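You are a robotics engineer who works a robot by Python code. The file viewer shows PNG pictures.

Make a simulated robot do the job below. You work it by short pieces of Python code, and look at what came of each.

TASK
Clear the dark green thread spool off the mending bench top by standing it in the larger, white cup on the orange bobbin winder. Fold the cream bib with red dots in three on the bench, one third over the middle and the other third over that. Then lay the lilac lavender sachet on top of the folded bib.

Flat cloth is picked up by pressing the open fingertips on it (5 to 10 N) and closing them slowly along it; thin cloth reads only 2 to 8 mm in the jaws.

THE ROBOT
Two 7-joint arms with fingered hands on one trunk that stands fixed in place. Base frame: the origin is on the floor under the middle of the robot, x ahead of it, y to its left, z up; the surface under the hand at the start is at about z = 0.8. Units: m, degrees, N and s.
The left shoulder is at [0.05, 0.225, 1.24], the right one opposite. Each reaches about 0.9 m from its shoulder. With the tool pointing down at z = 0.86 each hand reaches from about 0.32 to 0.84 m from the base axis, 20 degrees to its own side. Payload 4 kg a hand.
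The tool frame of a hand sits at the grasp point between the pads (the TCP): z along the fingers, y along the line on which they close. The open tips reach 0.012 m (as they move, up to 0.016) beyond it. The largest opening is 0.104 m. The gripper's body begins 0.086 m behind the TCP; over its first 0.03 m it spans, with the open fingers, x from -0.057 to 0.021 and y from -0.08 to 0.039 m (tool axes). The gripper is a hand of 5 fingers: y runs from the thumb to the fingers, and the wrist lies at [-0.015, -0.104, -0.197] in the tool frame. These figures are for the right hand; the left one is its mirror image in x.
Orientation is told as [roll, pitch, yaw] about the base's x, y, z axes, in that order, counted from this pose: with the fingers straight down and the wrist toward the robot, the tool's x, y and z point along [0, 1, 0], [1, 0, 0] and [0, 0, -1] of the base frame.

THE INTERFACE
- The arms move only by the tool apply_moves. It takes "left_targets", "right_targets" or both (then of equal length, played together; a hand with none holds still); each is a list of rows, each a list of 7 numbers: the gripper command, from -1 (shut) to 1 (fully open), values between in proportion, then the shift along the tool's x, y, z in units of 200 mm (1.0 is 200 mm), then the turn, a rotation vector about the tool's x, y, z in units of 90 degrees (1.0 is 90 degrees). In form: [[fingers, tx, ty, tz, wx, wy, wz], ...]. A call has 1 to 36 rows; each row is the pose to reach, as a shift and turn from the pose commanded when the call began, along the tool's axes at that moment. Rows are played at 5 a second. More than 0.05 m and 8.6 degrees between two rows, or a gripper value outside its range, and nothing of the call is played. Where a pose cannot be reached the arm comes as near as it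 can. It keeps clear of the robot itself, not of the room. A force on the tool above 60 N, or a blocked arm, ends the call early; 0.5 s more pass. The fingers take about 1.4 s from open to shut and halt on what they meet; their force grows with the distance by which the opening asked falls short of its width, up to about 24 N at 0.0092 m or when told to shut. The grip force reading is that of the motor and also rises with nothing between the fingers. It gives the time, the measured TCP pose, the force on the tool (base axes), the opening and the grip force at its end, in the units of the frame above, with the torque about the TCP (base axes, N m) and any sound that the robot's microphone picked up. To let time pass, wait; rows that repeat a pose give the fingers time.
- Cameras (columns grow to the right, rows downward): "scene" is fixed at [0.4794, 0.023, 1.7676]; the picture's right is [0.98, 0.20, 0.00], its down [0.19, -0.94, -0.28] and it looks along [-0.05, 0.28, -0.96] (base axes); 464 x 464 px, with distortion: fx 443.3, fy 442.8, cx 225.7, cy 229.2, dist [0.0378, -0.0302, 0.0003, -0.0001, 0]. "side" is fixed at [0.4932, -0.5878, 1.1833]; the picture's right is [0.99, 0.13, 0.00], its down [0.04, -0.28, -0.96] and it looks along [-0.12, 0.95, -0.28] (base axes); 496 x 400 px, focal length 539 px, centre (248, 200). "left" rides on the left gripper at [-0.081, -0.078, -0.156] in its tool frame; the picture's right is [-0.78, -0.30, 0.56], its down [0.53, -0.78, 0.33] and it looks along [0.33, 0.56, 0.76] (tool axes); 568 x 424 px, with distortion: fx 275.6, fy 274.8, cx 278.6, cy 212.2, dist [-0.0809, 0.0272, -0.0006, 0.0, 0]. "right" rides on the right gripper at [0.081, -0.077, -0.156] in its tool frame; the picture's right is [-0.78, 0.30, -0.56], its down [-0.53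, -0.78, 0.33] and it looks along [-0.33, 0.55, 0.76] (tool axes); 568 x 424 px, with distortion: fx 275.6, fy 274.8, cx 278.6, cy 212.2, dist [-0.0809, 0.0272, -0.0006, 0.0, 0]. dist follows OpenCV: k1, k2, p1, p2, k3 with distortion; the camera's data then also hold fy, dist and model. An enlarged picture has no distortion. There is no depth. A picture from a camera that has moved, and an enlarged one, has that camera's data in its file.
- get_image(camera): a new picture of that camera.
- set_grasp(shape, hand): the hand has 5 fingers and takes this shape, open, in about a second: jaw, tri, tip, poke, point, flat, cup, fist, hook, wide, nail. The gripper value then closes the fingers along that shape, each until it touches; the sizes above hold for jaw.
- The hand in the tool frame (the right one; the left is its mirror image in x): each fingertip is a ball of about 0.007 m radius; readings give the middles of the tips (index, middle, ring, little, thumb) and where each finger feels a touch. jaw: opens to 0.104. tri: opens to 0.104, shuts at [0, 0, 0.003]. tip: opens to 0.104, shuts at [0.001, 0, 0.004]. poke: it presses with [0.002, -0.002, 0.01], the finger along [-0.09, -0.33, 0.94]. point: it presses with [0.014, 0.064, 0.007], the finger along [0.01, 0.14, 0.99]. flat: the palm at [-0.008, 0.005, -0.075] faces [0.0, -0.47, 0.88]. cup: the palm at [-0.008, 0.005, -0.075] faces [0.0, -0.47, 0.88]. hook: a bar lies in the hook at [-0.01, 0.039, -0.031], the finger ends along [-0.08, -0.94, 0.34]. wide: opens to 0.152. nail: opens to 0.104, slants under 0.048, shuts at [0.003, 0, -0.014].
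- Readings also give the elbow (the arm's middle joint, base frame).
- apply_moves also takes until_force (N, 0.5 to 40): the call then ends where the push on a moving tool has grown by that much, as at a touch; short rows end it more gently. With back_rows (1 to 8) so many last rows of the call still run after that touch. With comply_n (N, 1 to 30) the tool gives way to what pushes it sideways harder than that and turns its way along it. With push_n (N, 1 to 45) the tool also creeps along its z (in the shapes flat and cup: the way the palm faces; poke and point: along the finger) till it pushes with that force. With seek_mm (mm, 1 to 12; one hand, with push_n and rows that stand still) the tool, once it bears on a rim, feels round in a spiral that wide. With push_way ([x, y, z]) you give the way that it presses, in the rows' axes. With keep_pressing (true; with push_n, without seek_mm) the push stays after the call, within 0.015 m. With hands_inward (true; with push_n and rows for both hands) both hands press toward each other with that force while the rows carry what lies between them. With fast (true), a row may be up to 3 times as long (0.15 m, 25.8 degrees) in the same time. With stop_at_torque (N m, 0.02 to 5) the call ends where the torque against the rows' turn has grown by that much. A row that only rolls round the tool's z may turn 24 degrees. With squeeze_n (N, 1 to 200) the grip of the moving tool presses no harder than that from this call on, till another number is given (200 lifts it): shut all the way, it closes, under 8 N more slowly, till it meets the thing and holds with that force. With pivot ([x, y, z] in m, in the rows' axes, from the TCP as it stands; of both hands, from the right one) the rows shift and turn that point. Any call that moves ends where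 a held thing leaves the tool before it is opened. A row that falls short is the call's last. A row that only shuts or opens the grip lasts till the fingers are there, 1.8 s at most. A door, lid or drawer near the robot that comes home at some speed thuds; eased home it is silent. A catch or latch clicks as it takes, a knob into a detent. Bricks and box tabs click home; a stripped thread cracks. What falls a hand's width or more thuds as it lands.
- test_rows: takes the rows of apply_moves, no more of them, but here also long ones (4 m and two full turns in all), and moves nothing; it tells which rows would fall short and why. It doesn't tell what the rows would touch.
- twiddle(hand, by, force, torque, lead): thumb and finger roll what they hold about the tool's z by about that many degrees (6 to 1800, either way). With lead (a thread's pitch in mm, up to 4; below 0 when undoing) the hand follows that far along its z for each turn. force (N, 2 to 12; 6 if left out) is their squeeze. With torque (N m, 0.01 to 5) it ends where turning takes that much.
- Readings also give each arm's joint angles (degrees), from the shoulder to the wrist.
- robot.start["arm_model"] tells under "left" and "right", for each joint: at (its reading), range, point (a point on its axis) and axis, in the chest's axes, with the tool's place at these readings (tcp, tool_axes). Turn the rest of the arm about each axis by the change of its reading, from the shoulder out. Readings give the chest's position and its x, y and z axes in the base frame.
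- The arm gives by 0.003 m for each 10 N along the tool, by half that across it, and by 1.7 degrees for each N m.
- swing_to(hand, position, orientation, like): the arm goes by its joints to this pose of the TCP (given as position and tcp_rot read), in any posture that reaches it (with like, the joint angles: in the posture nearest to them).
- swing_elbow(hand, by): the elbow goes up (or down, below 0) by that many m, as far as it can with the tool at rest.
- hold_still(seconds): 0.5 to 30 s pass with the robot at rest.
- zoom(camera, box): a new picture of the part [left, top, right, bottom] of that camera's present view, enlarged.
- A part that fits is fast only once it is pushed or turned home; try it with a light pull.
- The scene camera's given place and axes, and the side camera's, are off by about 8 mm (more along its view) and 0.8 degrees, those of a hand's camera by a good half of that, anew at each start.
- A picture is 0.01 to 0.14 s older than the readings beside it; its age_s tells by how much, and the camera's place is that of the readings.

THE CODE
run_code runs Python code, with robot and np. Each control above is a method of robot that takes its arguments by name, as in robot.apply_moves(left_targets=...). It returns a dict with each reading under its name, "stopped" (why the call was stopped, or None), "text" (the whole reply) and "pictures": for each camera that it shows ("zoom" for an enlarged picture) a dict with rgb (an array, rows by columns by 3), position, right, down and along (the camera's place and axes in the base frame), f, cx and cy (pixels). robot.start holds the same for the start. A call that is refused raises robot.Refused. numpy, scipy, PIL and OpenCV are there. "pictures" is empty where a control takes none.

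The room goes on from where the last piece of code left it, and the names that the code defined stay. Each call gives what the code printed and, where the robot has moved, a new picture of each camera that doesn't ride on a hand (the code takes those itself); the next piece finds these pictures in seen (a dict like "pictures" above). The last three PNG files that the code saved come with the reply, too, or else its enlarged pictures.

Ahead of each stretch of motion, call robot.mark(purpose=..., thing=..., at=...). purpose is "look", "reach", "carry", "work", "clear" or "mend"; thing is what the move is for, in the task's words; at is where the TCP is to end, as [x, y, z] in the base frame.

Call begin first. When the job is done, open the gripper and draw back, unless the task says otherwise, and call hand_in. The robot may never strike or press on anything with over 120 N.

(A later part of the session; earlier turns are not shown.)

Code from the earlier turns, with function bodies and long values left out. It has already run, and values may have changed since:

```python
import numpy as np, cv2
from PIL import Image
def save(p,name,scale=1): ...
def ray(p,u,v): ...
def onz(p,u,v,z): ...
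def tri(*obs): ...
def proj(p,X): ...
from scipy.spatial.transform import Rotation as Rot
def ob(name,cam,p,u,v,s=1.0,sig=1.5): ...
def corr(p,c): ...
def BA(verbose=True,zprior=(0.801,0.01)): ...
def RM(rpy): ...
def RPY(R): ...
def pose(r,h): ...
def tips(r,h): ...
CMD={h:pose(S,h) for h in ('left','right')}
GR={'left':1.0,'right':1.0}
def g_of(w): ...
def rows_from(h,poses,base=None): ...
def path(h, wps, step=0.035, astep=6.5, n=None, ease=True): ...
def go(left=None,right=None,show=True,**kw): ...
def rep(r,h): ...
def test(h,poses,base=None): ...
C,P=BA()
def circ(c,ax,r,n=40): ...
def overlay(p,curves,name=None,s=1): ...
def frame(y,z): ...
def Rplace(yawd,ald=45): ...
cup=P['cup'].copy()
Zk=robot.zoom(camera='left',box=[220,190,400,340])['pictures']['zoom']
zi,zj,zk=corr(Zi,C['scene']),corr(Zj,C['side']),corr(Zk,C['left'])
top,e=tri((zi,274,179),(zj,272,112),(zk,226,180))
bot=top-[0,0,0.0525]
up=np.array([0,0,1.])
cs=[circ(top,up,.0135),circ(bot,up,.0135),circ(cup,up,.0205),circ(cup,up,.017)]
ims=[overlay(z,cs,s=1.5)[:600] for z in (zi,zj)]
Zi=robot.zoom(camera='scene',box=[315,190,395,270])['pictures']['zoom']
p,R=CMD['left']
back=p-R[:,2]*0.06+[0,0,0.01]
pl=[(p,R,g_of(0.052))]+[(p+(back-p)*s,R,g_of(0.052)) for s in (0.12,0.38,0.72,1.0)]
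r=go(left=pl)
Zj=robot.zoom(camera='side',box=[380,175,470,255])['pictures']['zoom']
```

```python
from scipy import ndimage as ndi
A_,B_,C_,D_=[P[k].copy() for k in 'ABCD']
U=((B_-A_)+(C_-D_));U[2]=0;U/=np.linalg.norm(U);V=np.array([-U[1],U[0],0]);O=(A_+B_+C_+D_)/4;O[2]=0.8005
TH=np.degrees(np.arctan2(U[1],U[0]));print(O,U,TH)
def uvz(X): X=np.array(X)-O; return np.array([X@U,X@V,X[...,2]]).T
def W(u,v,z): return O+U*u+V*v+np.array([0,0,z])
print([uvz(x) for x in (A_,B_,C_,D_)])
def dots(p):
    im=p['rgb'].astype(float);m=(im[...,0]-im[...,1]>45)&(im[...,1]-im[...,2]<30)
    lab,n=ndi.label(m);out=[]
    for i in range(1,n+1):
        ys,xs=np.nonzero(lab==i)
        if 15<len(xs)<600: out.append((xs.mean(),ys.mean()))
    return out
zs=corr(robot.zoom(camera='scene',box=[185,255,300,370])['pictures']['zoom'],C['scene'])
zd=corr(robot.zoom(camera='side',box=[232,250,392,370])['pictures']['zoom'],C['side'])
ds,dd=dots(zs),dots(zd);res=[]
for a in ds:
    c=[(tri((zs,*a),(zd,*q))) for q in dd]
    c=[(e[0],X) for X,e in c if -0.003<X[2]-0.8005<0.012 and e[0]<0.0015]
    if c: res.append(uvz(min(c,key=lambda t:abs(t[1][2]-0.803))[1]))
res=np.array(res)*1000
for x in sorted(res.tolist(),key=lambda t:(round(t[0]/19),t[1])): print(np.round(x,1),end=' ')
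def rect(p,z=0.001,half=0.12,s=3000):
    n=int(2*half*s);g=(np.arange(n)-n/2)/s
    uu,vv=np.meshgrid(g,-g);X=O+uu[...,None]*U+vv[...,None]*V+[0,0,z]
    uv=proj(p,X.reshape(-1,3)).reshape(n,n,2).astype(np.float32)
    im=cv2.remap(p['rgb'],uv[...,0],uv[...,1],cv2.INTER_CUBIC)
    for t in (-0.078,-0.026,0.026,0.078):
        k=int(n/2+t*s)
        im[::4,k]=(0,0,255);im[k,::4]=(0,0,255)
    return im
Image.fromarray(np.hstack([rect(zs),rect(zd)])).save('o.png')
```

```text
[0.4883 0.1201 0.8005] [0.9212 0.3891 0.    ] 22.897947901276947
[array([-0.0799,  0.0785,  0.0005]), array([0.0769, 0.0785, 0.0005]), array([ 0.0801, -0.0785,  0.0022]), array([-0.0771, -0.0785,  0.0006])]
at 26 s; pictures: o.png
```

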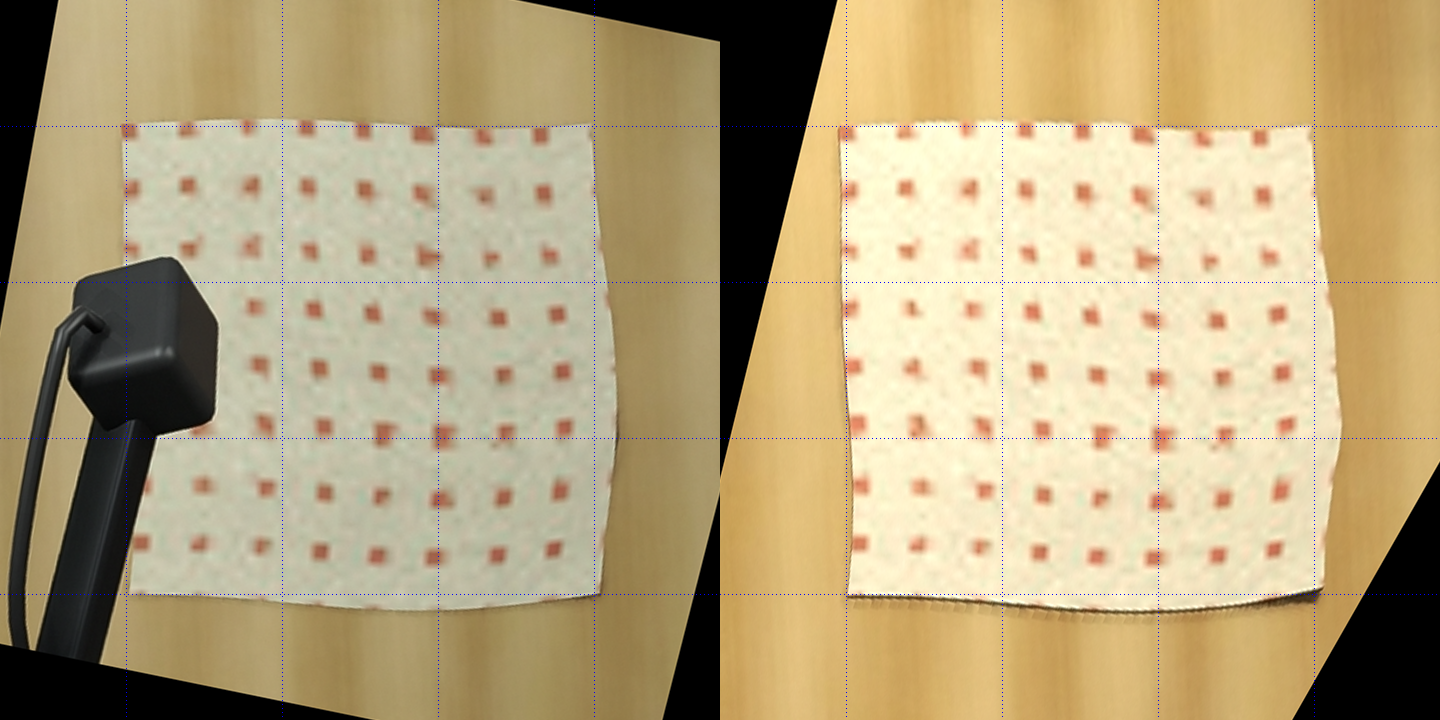

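```python
RC=RM([0,0,TH])
T=W(0.063,0.0,0.024)
robot.mark(purpose='reach',thing='cream bib with red dots',at=W(0.063,0,0.012).tolist())
pl=path('right',[([0.535,0.07,0.98],[0,0,12],0.1),(T+[0,-0.006,0.055],RC,g_of(0.028)),(T,RC,g_of(0.026))])
test('right',pl)
r=go(right=pl)
print(uvz(tips(r,'right')),r['right_fingertips'])
def look(sbox=(240,235,400,360),rbox=(130,150,390,400),name='o.png',cur=[]):
    a=corr(robot.zoom(camera='side',box=list(sbox))['pictures']['zoom'],C['side'])
    b_=corr(robot.get_image(camera='right')['pictures']['right'],C['right'])
    ia=overlay(a,cur,s=1.5);ib=overlay(b_,cur,s=1.5)
    h=max(ia.shape[0],ib.shape[0]);pad=lambda x:np.pad(x,((0,h-x.shape[0]),(0,0),(0,0)))
    Image.fromarray(np.hstack([pad(ia),pad(ib)])).save(name);return a,b_
a1,b1=look(cur=[np.array([A_,B_,C_,D_,A_])])
```

```text
every row is in reach
right fingertips at the last pose, as now bent (base frame): [[0.597, 0.173, 0.822], [0.605, 0.158, 0.821], [0.612, 0.142, 0.825], [0.616, 0.127, 0.844], [0.492, 0.122, 0.823]]
right t 29.5 stop None pos [0.5473, 0.1446, 0.8256] rot [0.0, 0.2, 23.0] F [-0.4, -0.4, -0.5] w 0.025 gf 0.1 elbow [0.3667, -0.2206, 1.091]
[[ 0.0833  0.0047  0.0209]
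 [ 0.0839 -0.0116  0.021 ]
 [ 0.0855 -0.027   0.025 ]
 [ 0.0865 -0.0429  0.0368]
 [ 0.0439 -0.0001  0.022 ]] [[0.0051, 0.0195, 0.0041], [-0.0112, 0.02, 0.004], [-0.0266, 0.0216, 0.0], [-0.0425, 0.0225, -0.0118], [0.0003, -0.0199, 0.0032]]
at 30 s; pictures: scene, side, o.png
```

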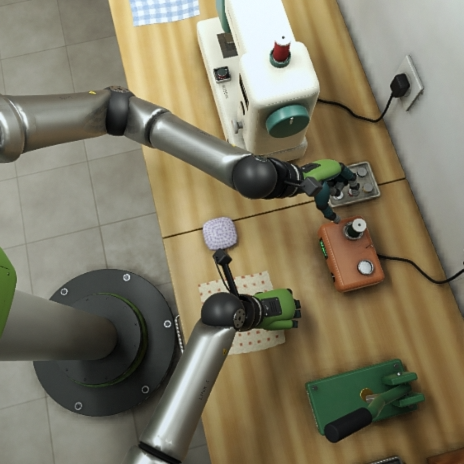

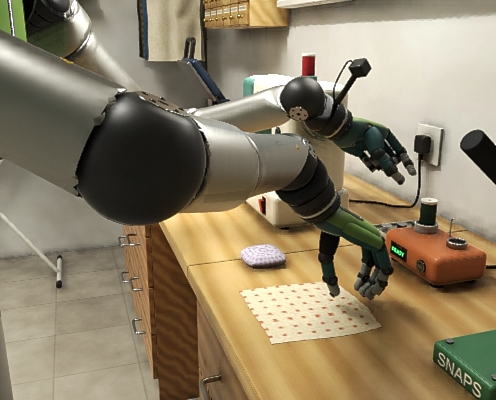

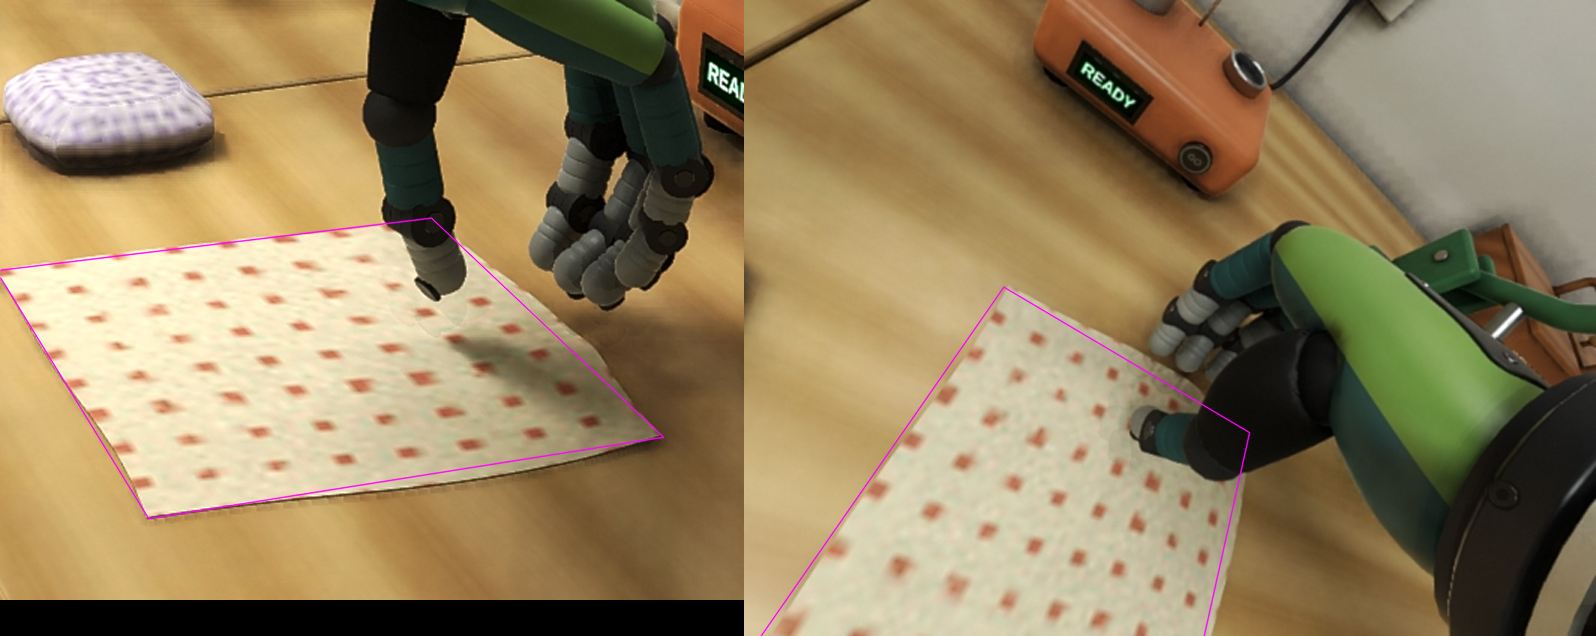

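```python
p,R=CMD['right'];g=GR['right']
q=p-U*0.002
pl=[(q-[0,0,0.004],R,g)]+[(q-[0,0,0.007],R,g)]*6
r=go(right=pl,push_n=7)
print(uvz(tips(r,'right')),r.get('right_touch'),r.get('right_mean force'))
a1,b1=look(sbox=(290,255,400,345))
```

```text
right t 31.4 stop None pos [0.5446, 0.1439, 0.8122] rot [0.0, 0.1, 23.0] F [0.5, -1.2, 6.6] w 0.0261 gf 0.1 elbow [0.3637, -0.2186, 1.0851]
[[ 0.0806  0.0051  0.0076]
 [ 0.0811 -0.0112  0.0077]
 [ 0.0827 -0.0266  0.0117]
 [ 0.0837 -0.0425  0.0235]
 [ 0.0396 -0.0014  0.0091]] None [0.04, -0.81, 5.98]
at 31 s; pictures: scene, side, o.png
```

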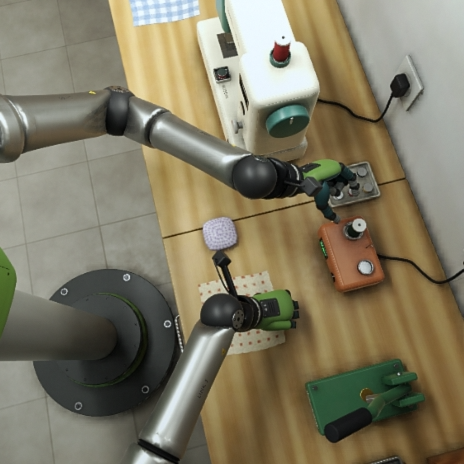

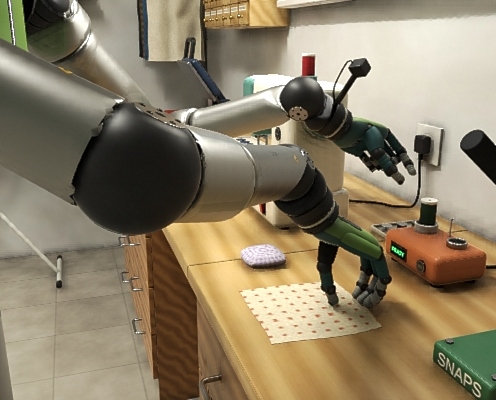

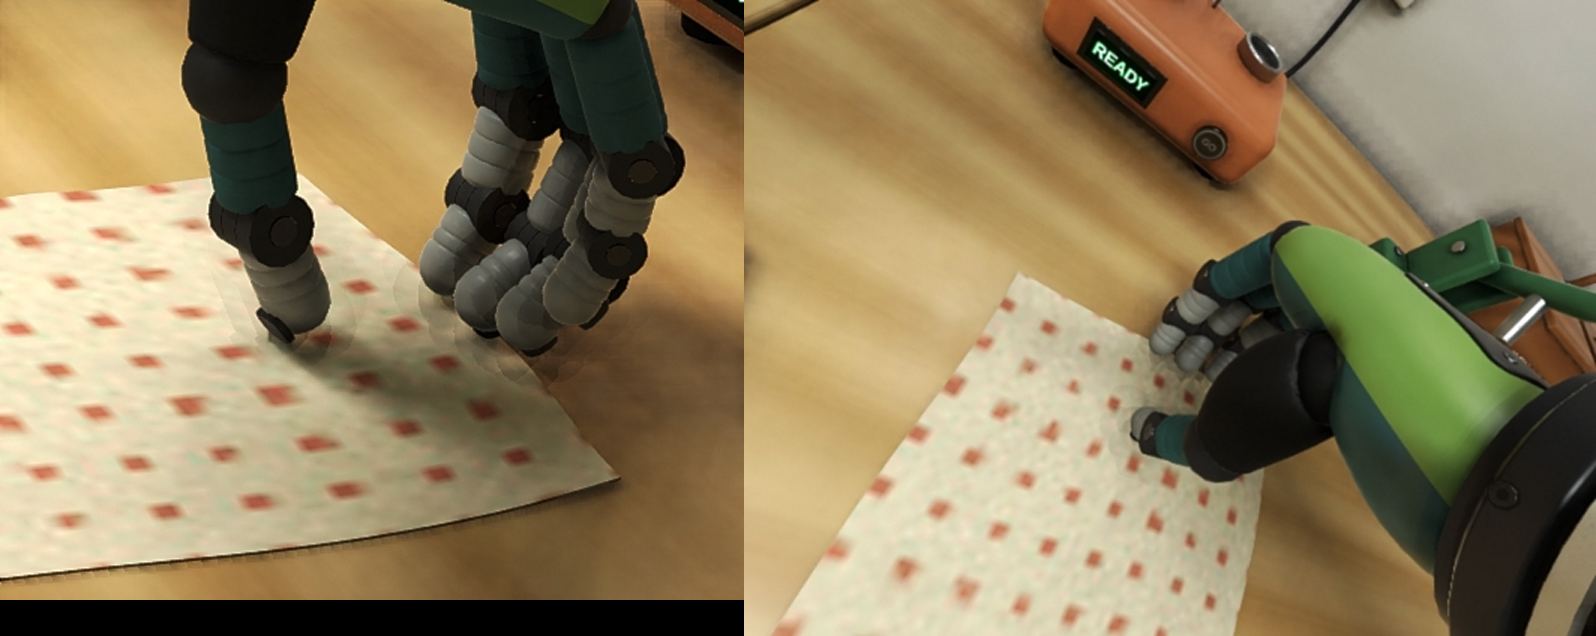

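```python
p,R=CMD['right']
pl=[(p,R,g_of(w)) for w in (0.022,0.018,0.014,0.010,0.006,0.0,0.0)]
r=go(right=pl,push_n=7)
print(uvz(tips(r,'right')),r.get('right_touch'),r.get('right_mean force'))
a1,b1=look(sbox=(290,255,400,345))
```

```text
right t 33.5 stop stopped in row 4 (right hand): the held thing left the tool; the commanded pose is now the measured one pos [0.5449, 0.1448, 0.8097] rot [0.2, -0.5, 22.9] F [1.0, 1.2, 1.6] w 0.0095 gf 15.7 elbow [0.3643, -0.2164, 1.0839]
[[ 0.0719  0.0067  0.0068]
 [ 0.0704 -0.0105  0.0071]
 [ 0.0709 -0.0263  0.0091]
 [ 0.0729 -0.0425  0.0209]
 [ 0.0634  0.0012  0.0106]] None [-0.01, 0.2, 6.65]
at 33 s; pictures: scene, side, o.png
```

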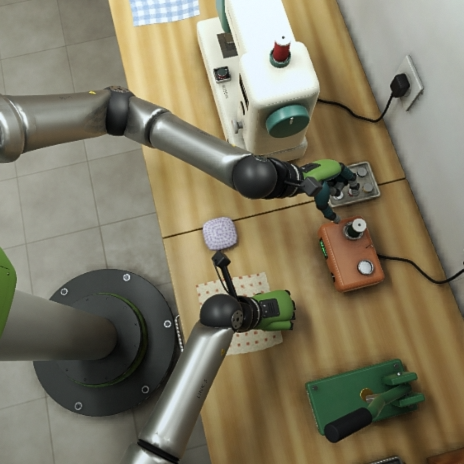

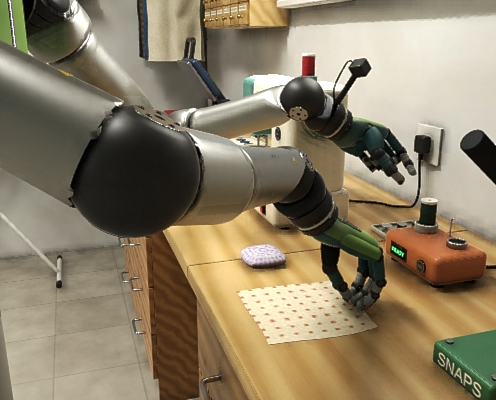

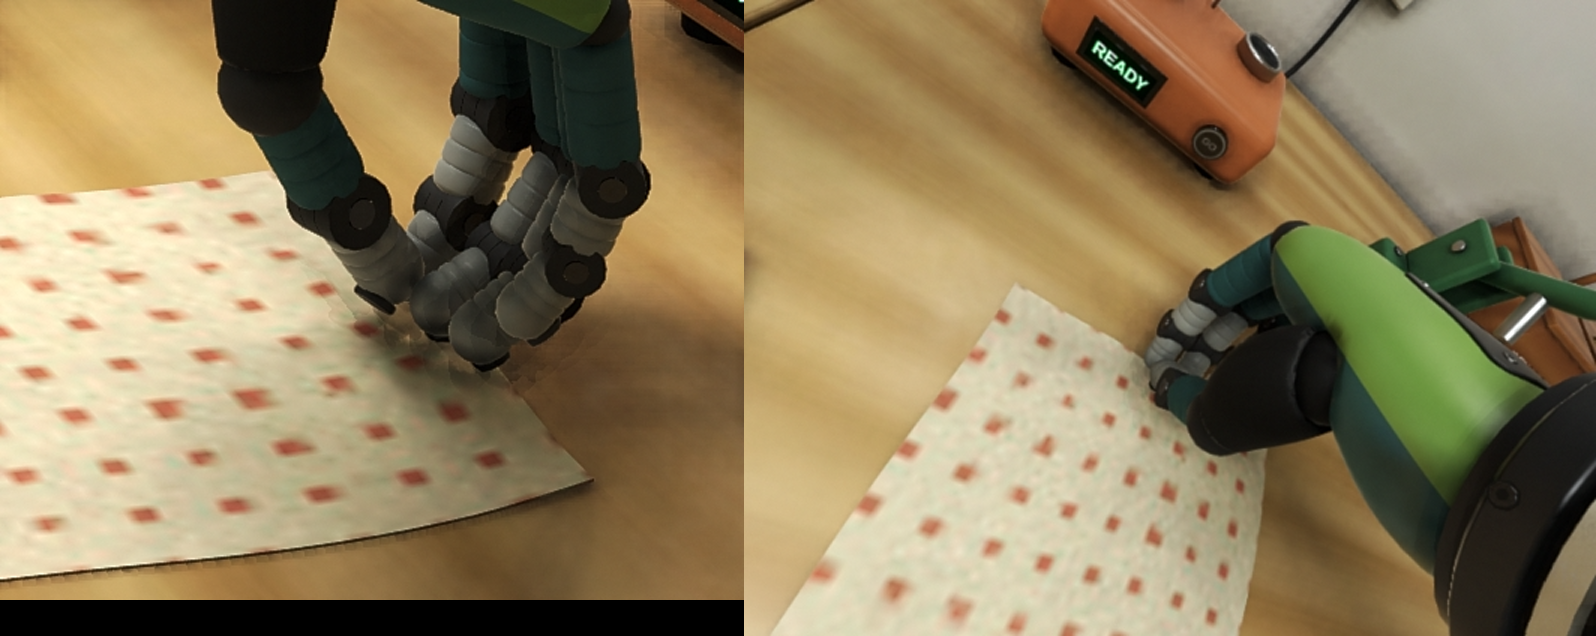

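```python
print(r['right_fingertips'])
def rview(z=0.001,name='o.png',cams=('scene','side','right')):
    ims=[]
    for c in cams:
        if c=='scene': p=robot.zoom(camera='scene',box=[175,245,305,375])['pictures']['zoom']
        elif c=='side': p=robot.zoom(camera='side',box=[220,240,400,375])['pictures']['zoom']
        else: p=robot.get_image(camera=c)['pictures'][c]
        ims.append(rect(corr(p,C[c]),z=z,half=0.11,s=2500))
    Image.fromarray(np.hstack(ims)).save(name)
rview()
```

```text
[[0.006, 0.0102, 0.0025], [-0.0112, 0.0087, 0.0021], [-0.027, 0.0092, 0.0001], [-0.0432, 0.0113, -0.0118], [0.0005, 0.0017, -0.0014]]
at 33 s; pictures: o.png
```

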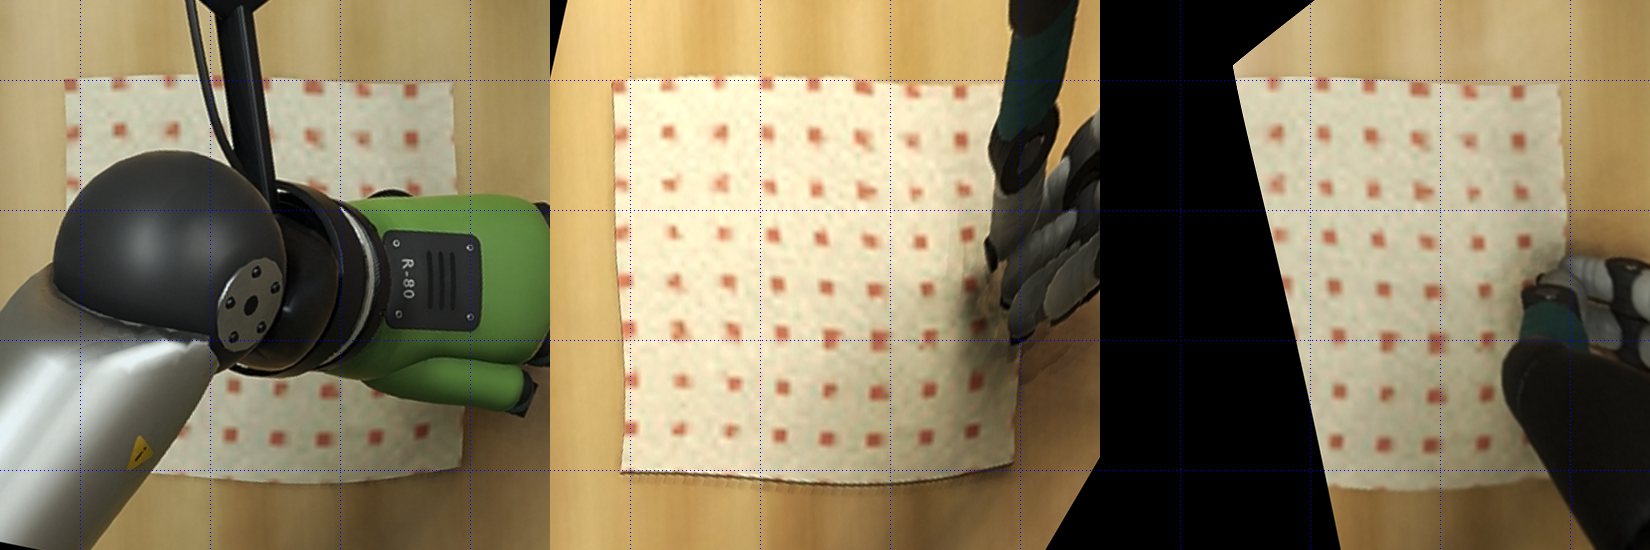

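```python
RT=RM([0,-2.5,TH]);g=g_of(0.028)
robot.mark(purpose='mend',thing='cream bib with red dots',at=W(0.055,0,0.012).tolist())
p,R=CMD['right']
pl=[(p+[0,0,0.006],R,g_of(0.008)),(W(0.058,0,0.018),RM([0,-1.5,TH]),g_of(0.02)),(W(0.055,0,0.018),RT,g),(W(0.055,0,0.015),RT,g)]
r=go(right=pl)
p,R=CMD['right']
r=go(right=[(p,R,g)]*6,push_n=8)
def cop(r,h='right'):
    F=np.array(r.get(h+'_mean force',r[h+'_contact_force']));M=np.array(r[h+'_moment'])
    print('F',F,'M',M,'cop u',-(M@V)/F[2],'v',(M@U)/F[2])
print(uvz(tips(r,'right')),r.get('right_touch'));cop(r)
a1,b1=look(sbox=(290,255,400,345))
```

```text
right t 34.7 stop None pos [0.5401, 0.1404, 0.8165] rot [-0.4, -2.1, 22.9] F [-0.1, 0.0, 0.5] w 0.0279 gf 0.1 elbow [0.3626, -0.2271, 1.0796]
right t 36.2 stop None pos [0.5413, 0.1416, 0.8118] rot [-0.3, -1.9, 23.0] F [-0.7, -1.4, 8.8] w 0.0307 gf 0.0 elbow [0.3592, -0.2254, 1.0801]
[[ 0.0788  0.005   0.0079]
 [ 0.0779 -0.0124  0.0085]
 [ 0.0798 -0.0273  0.0115]
 [ 0.0805 -0.0433  0.0244]
 [ 0.0356 -0.002   0.0071]] [None, None, None, None, [0.0028, -0.0248, 0.0121]]
F [-0.48 -0.51  5.91] M [-0.05  0.19  0.03] cop u -0.03290734734037492 v 0.004715281676353534
at 36 s; pictures: scene, side, o.png
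```

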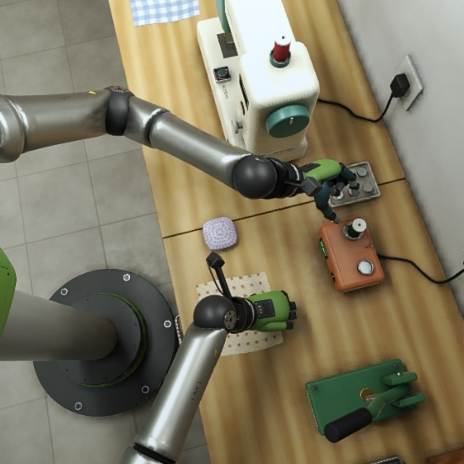

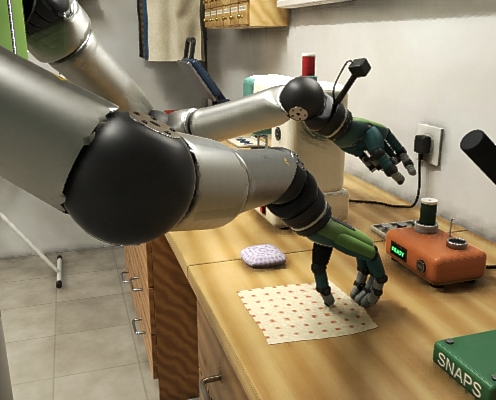

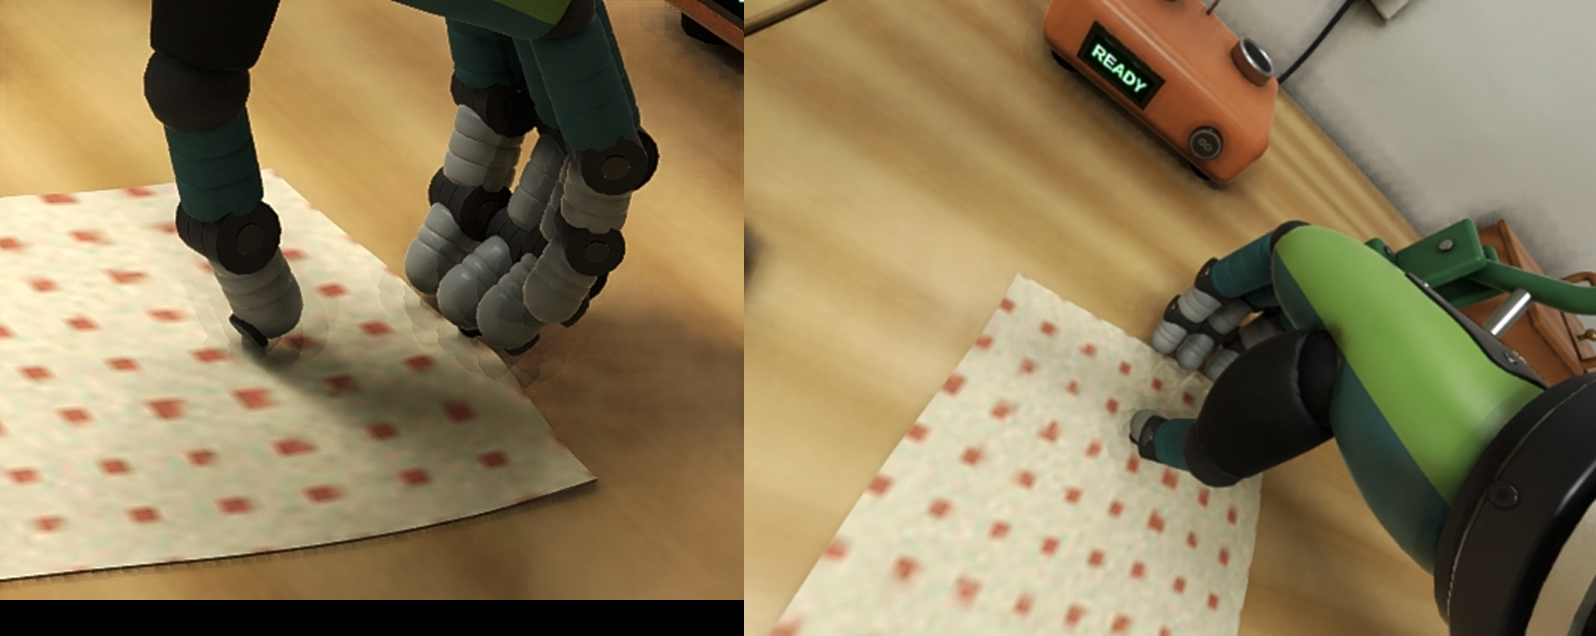

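```python
p,R=CMD['right']
R2=Rot.from_rotvec(V*np.radians(0.8)).as_matrix()@R
r=go(right=[(p,R2,g)]*4,push_n=9)
print(uvz(tips(r,'right')),r.get('right_touch'));cop(r)
```

```text
right t 37.1 stop None pos [0.5414, 0.1419, 0.8122] rot [-0.1, -1.2, 23.1] F [-0.2, -1.6, 7.2] w 0.0279 gf 0.0 elbow [0.3635, -0.2241, 1.0794]
[[ 0.0789  0.0053  0.008 ]
 [ 0.0781 -0.0121  0.0087]
 [ 0.0801 -0.027   0.0115]
 [ 0.081  -0.0431  0.0244]
 [ 0.0358 -0.0018  0.0077]] [None, None, None, None, [0.0024, -0.0258, 0.012]]
F [-0.72 -1.58  8.94] M [-0.07  0.22  0.05] cop u -0.02571590852034249 v 0.0023619750085216397
at 37 s; pictures: scene, side
```

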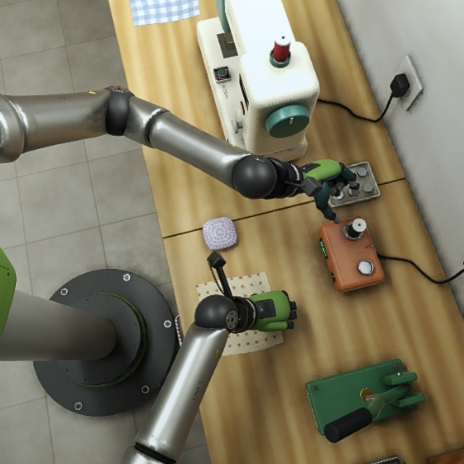

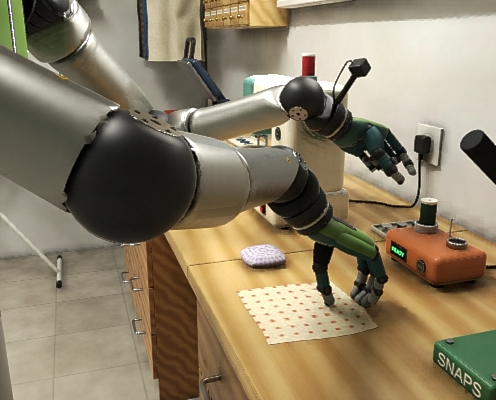

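```python
p,R=CMD['right']
R2=Rot.from_rotvec(V*np.radians(0.65)).as_matrix()@R
r=go(right=[(p,R2,g)]*3,push_n=10)
print(uvz(tips(r,'right')),r.get('right_touch'));cop(r)
a1,b1=look(sbox=(315,275,385,325))
```

```text
right t 38.0 stop None pos [0.5404, 0.1415, 0.8132] rot [0.1, -0.6, 23.1] F [-0.4, -2.1, 8.2] w 0.0307 gf 2.6 elbow [0.3616, -0.2223, 1.0787]
[[ 0.0778  0.0053  0.0088]
 [ 0.077  -0.0121  0.0094]
 [ 0.079  -0.027   0.0122]
 [ 0.08   -0.0431  0.025 ]
 [ 0.0345 -0.0004  0.0104]] [None, None, None, None, [0.0041, -0.0251, 0.0128]]
F [-0.43 -1.85  8.24] M [-0.08  0.15  0.03] cop u -0.020546987598874224 v -0.0018607164829494561
at 38 s; pictures: scene, side, o.png
```

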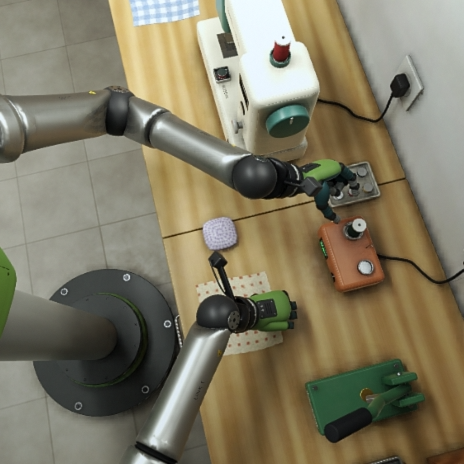

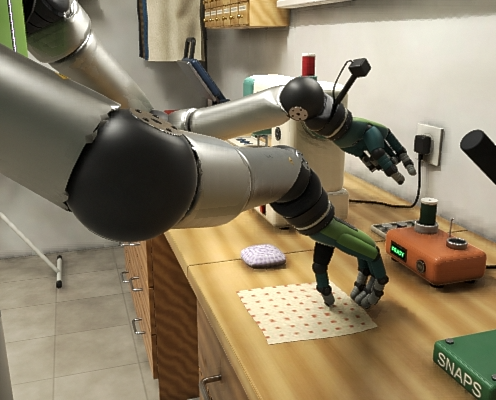

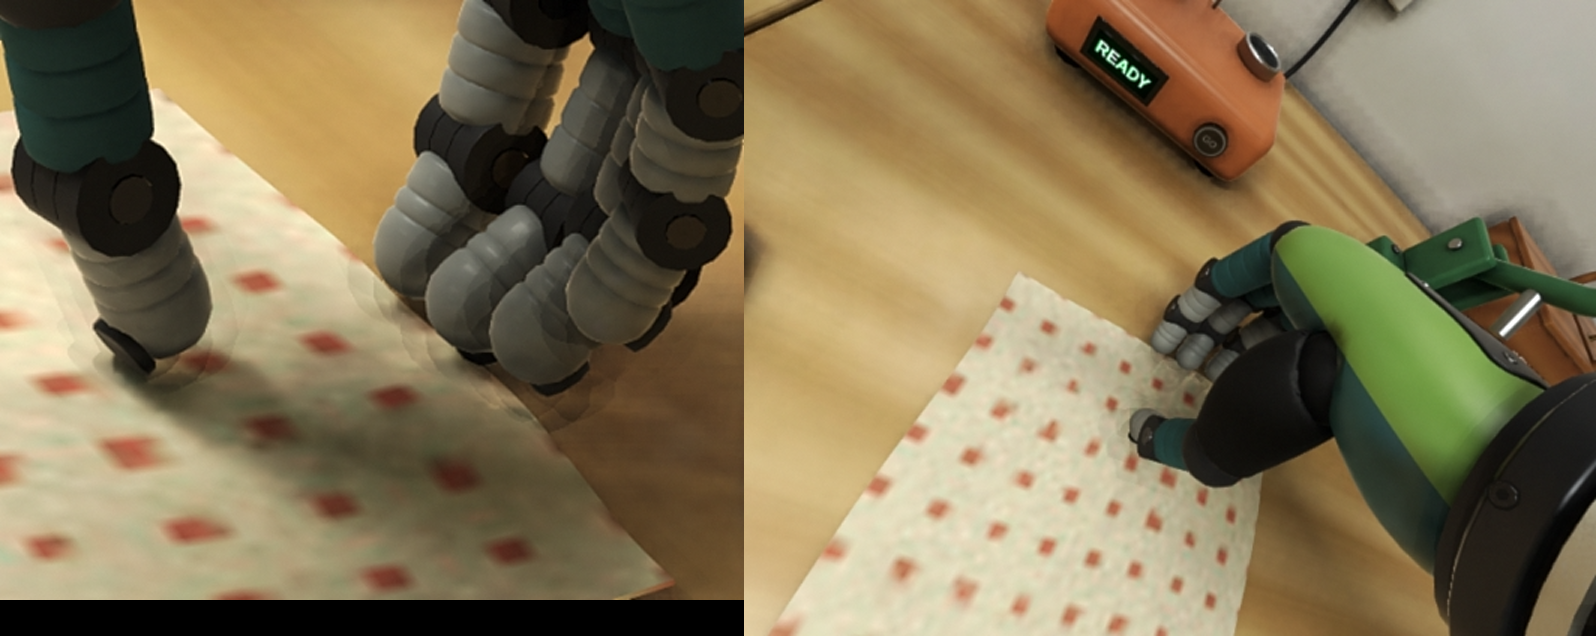

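```python
robot.mark(purpose='work',thing='cream bib with red dots',at=W(0.055,0,0.012).tolist())
p,R=CMD['right']
pl=[(p,R,g_of(w)) for w in (0.024,0.020,0.016,0.012,0.008,0.004,0.0,0.0)]
r=go(right=pl,push_n=8)
print(uvz(tips(r,'right')),r['right_fingertips'],r.get('right_touch'));cop(r)
a1,b1=look(sbox=(300,265,390,335))
```

```text
right t 41.1 stop None pos [0.5408, 0.1431, 0.8123] rot [-0.1, -1.2, 23.1] F [-0.4, -1.9, 8.7] w 0.0067 gf 23.7 elbow [0.3601, -0.2232, 1.0801]
[[ 0.0683  0.0065  0.0094]
 [ 0.0658 -0.0108  0.0094]
 [ 0.0638 -0.0261  0.0107]
 [ 0.0653 -0.0416  0.0237]
 [ 0.0575  0.0012  0.0134]] [[0.0057, 0.011, 0.0026], [-0.0116, 0.0084, 0.0026], [-0.0269, 0.0064, 0.0013], [-0.0424, 0.0081, -0.0117], [0.0004, 0.0003, -0.0016]] [[0.0093, 0.0123, 0.0104], None, None, None, None]
F [ 0.86 -0.32  8.71] M [ 0.09 -0.09 -0.02] cop u 0.013539164968484327 v 0.00549824967243824
at 41 s; pictures: scene, side, o.png
```

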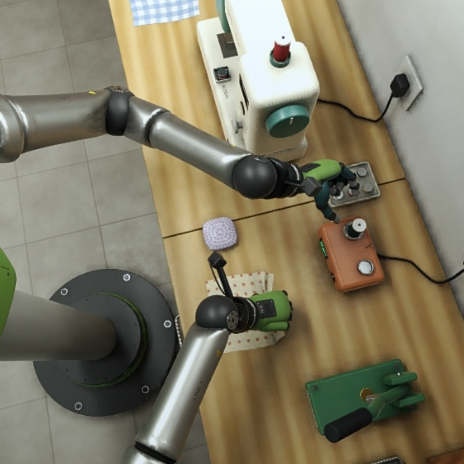

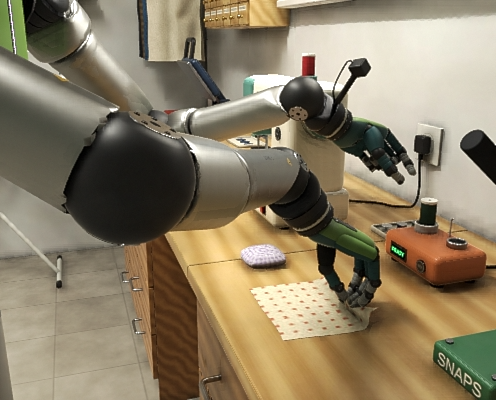

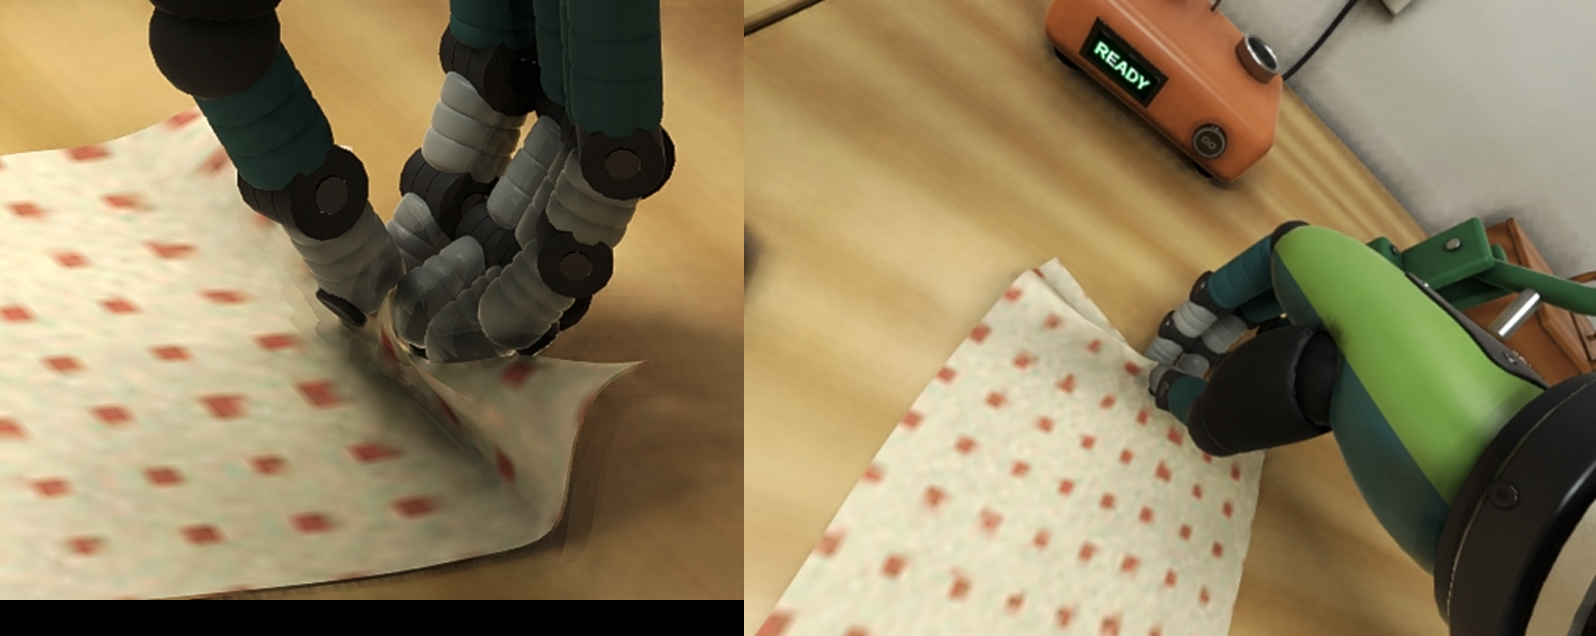

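```python
rview()
za=robot.zoom(camera='right',box=[170,150,370,340])['pictures']['zoom'];save(za,'za.png',1.6)
zb=robot.zoom(camera='side',box=[300,265,390,340])['pictures']['zoom'];save(zb,'zb.png',1.6)
```

```text
at 41 s; pictures: o.png, za.png, zb.png
```

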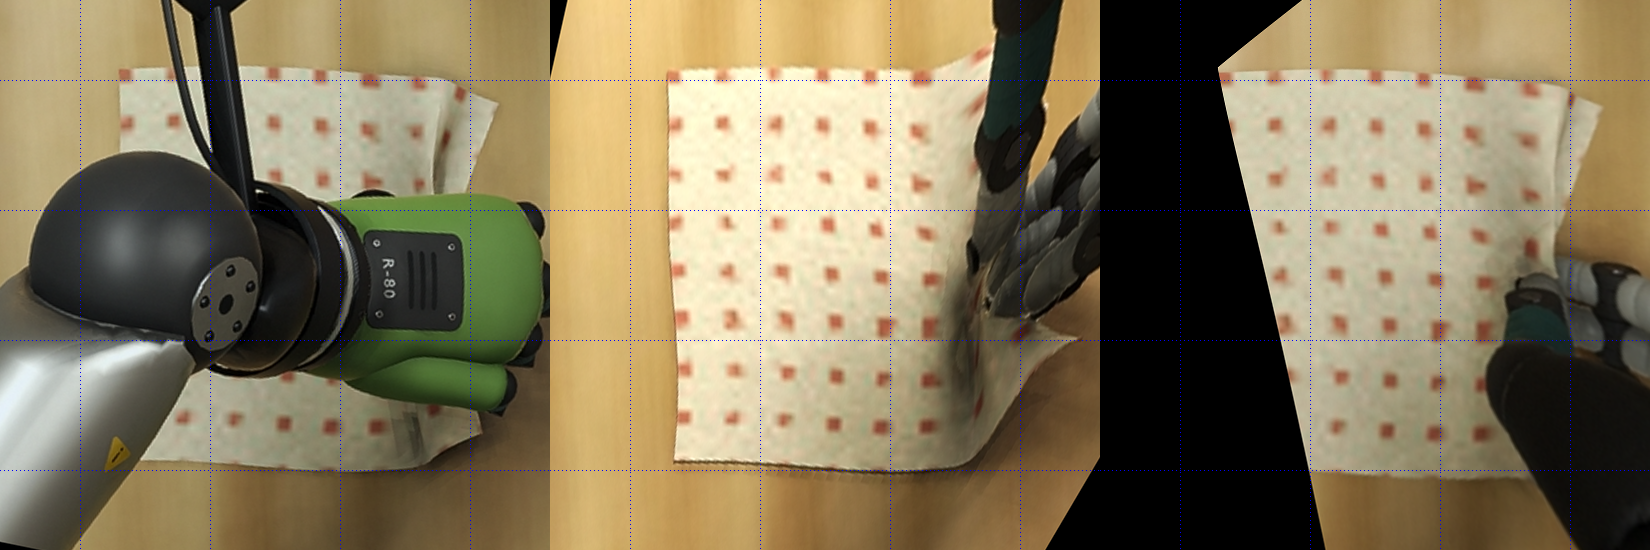

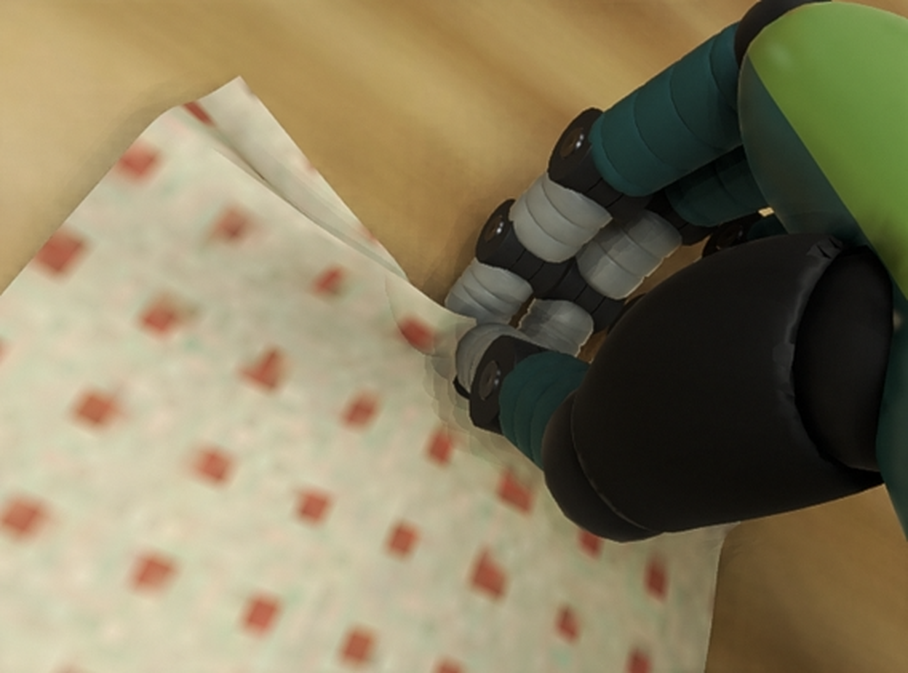

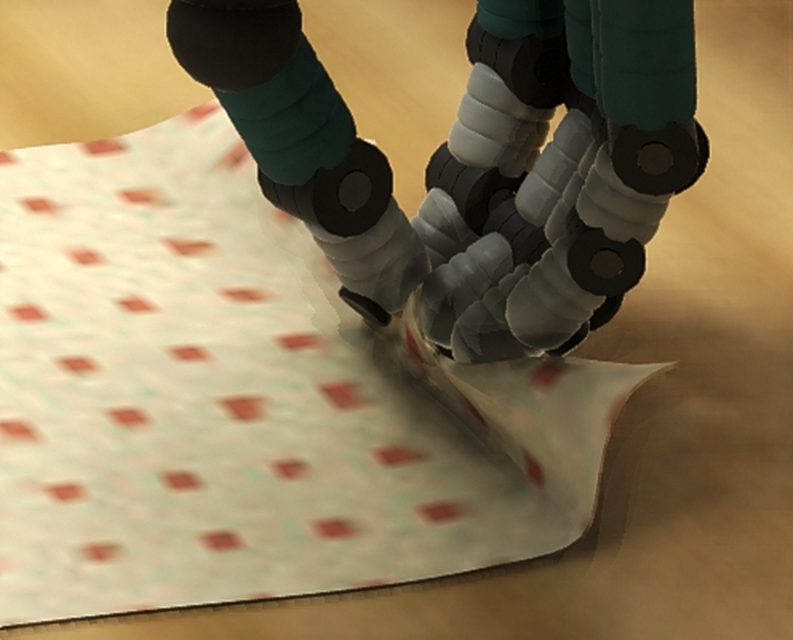

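```python
robot.mark(purpose='work',thing='cream bib with red dots',at=W(0.0,0,0.03).tolist())
p,R=CMD['right'];print(uvz(p))
pl=path('right',[(W(0.056,0,0.028),R,-1),(W(0.042,0,0.048),R,-1)],step=0.009)
r=go(right=pl)
print(r['right_fingertips'])
a1,b1=look(sbox=(240,235,400,360))
```

```text
[0.0573 0.0008 0.0118]
right t 43.0 stop None pos [0.5271, 0.1338, 0.8424] rot [0.0, -0.8, 23.1] F [0.9, 0.2, 0.0] w 0.0036 gf 24.4 elbow [0.3654, -0.2397, 1.0887]
[[0.0072, 0.0098, 0.0037], [-0.0116, 0.0084, 0.0026], [-0.0268, 0.0051, 0.0001], [-0.042, 0.0064, -0.0121], [0.0003, 0.0003, -0.0002]]
at 44 s; pictures: scene, side, o.png
```

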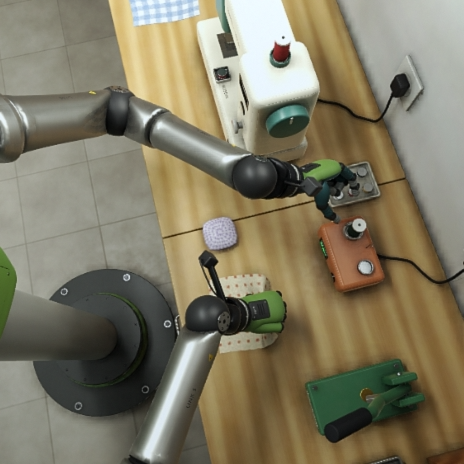

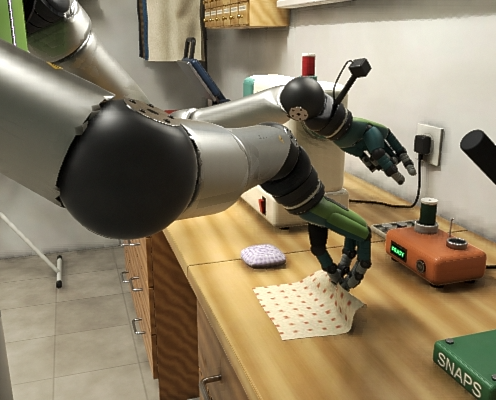

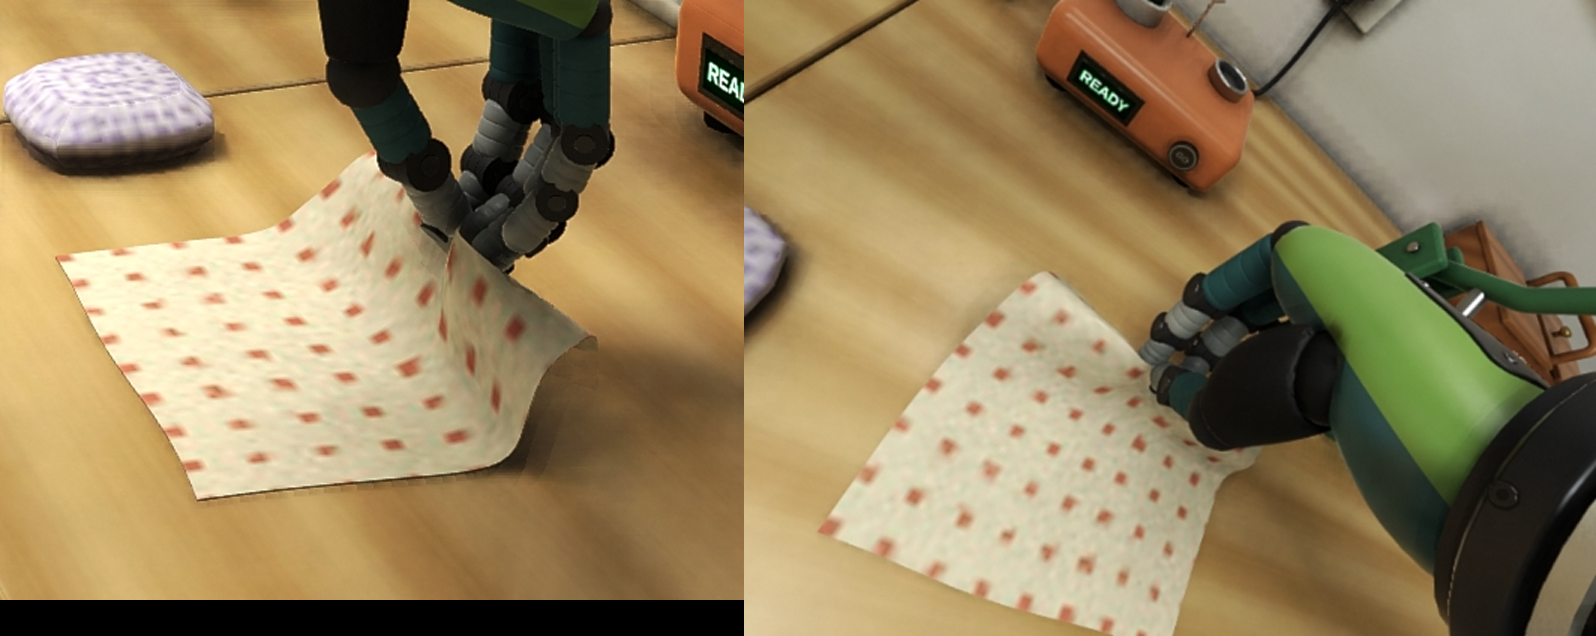

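```python
pl=path('right',[(W(0.018,0,0.046),RM([0,-16,TH]),-1),(W(-0.008,0,0.032),RM([0,-32,TH]),-1)],step=0.01,astep=5)
test('right',pl)
r=go(right=pl)
print(uvz(tips(r,'right')))
a1,b1=look(sbox=(240,235,400,360))
```

```text
every row is in reach
right fingertips at the last pose, as now bent (base frame): [[0.486, 0.127, 0.829], [0.492, 0.107, 0.829], [0.494, 0.092, 0.829], [0.495, 0.076, 0.84], [0.482, 0.116, 0.829]]
right t 46.6 stop None pos [0.4813, 0.1146, 0.8276] rot [0.0, -31.7, 22.8] F [0.8, -0.1, 0.0] w 0.0014 gf 24.5 elbow [0.3143, -0.2954, 1.0221]
[[-0.0001  0.0067  0.0274]
 [-0.0009 -0.0142  0.0282]
 [-0.0064 -0.0294  0.0282]
 [-0.0108 -0.0451  0.0404]
 [-0.0076 -0.0028  0.028 ]]
at 47 s; pictures: scene, side, o.png
```

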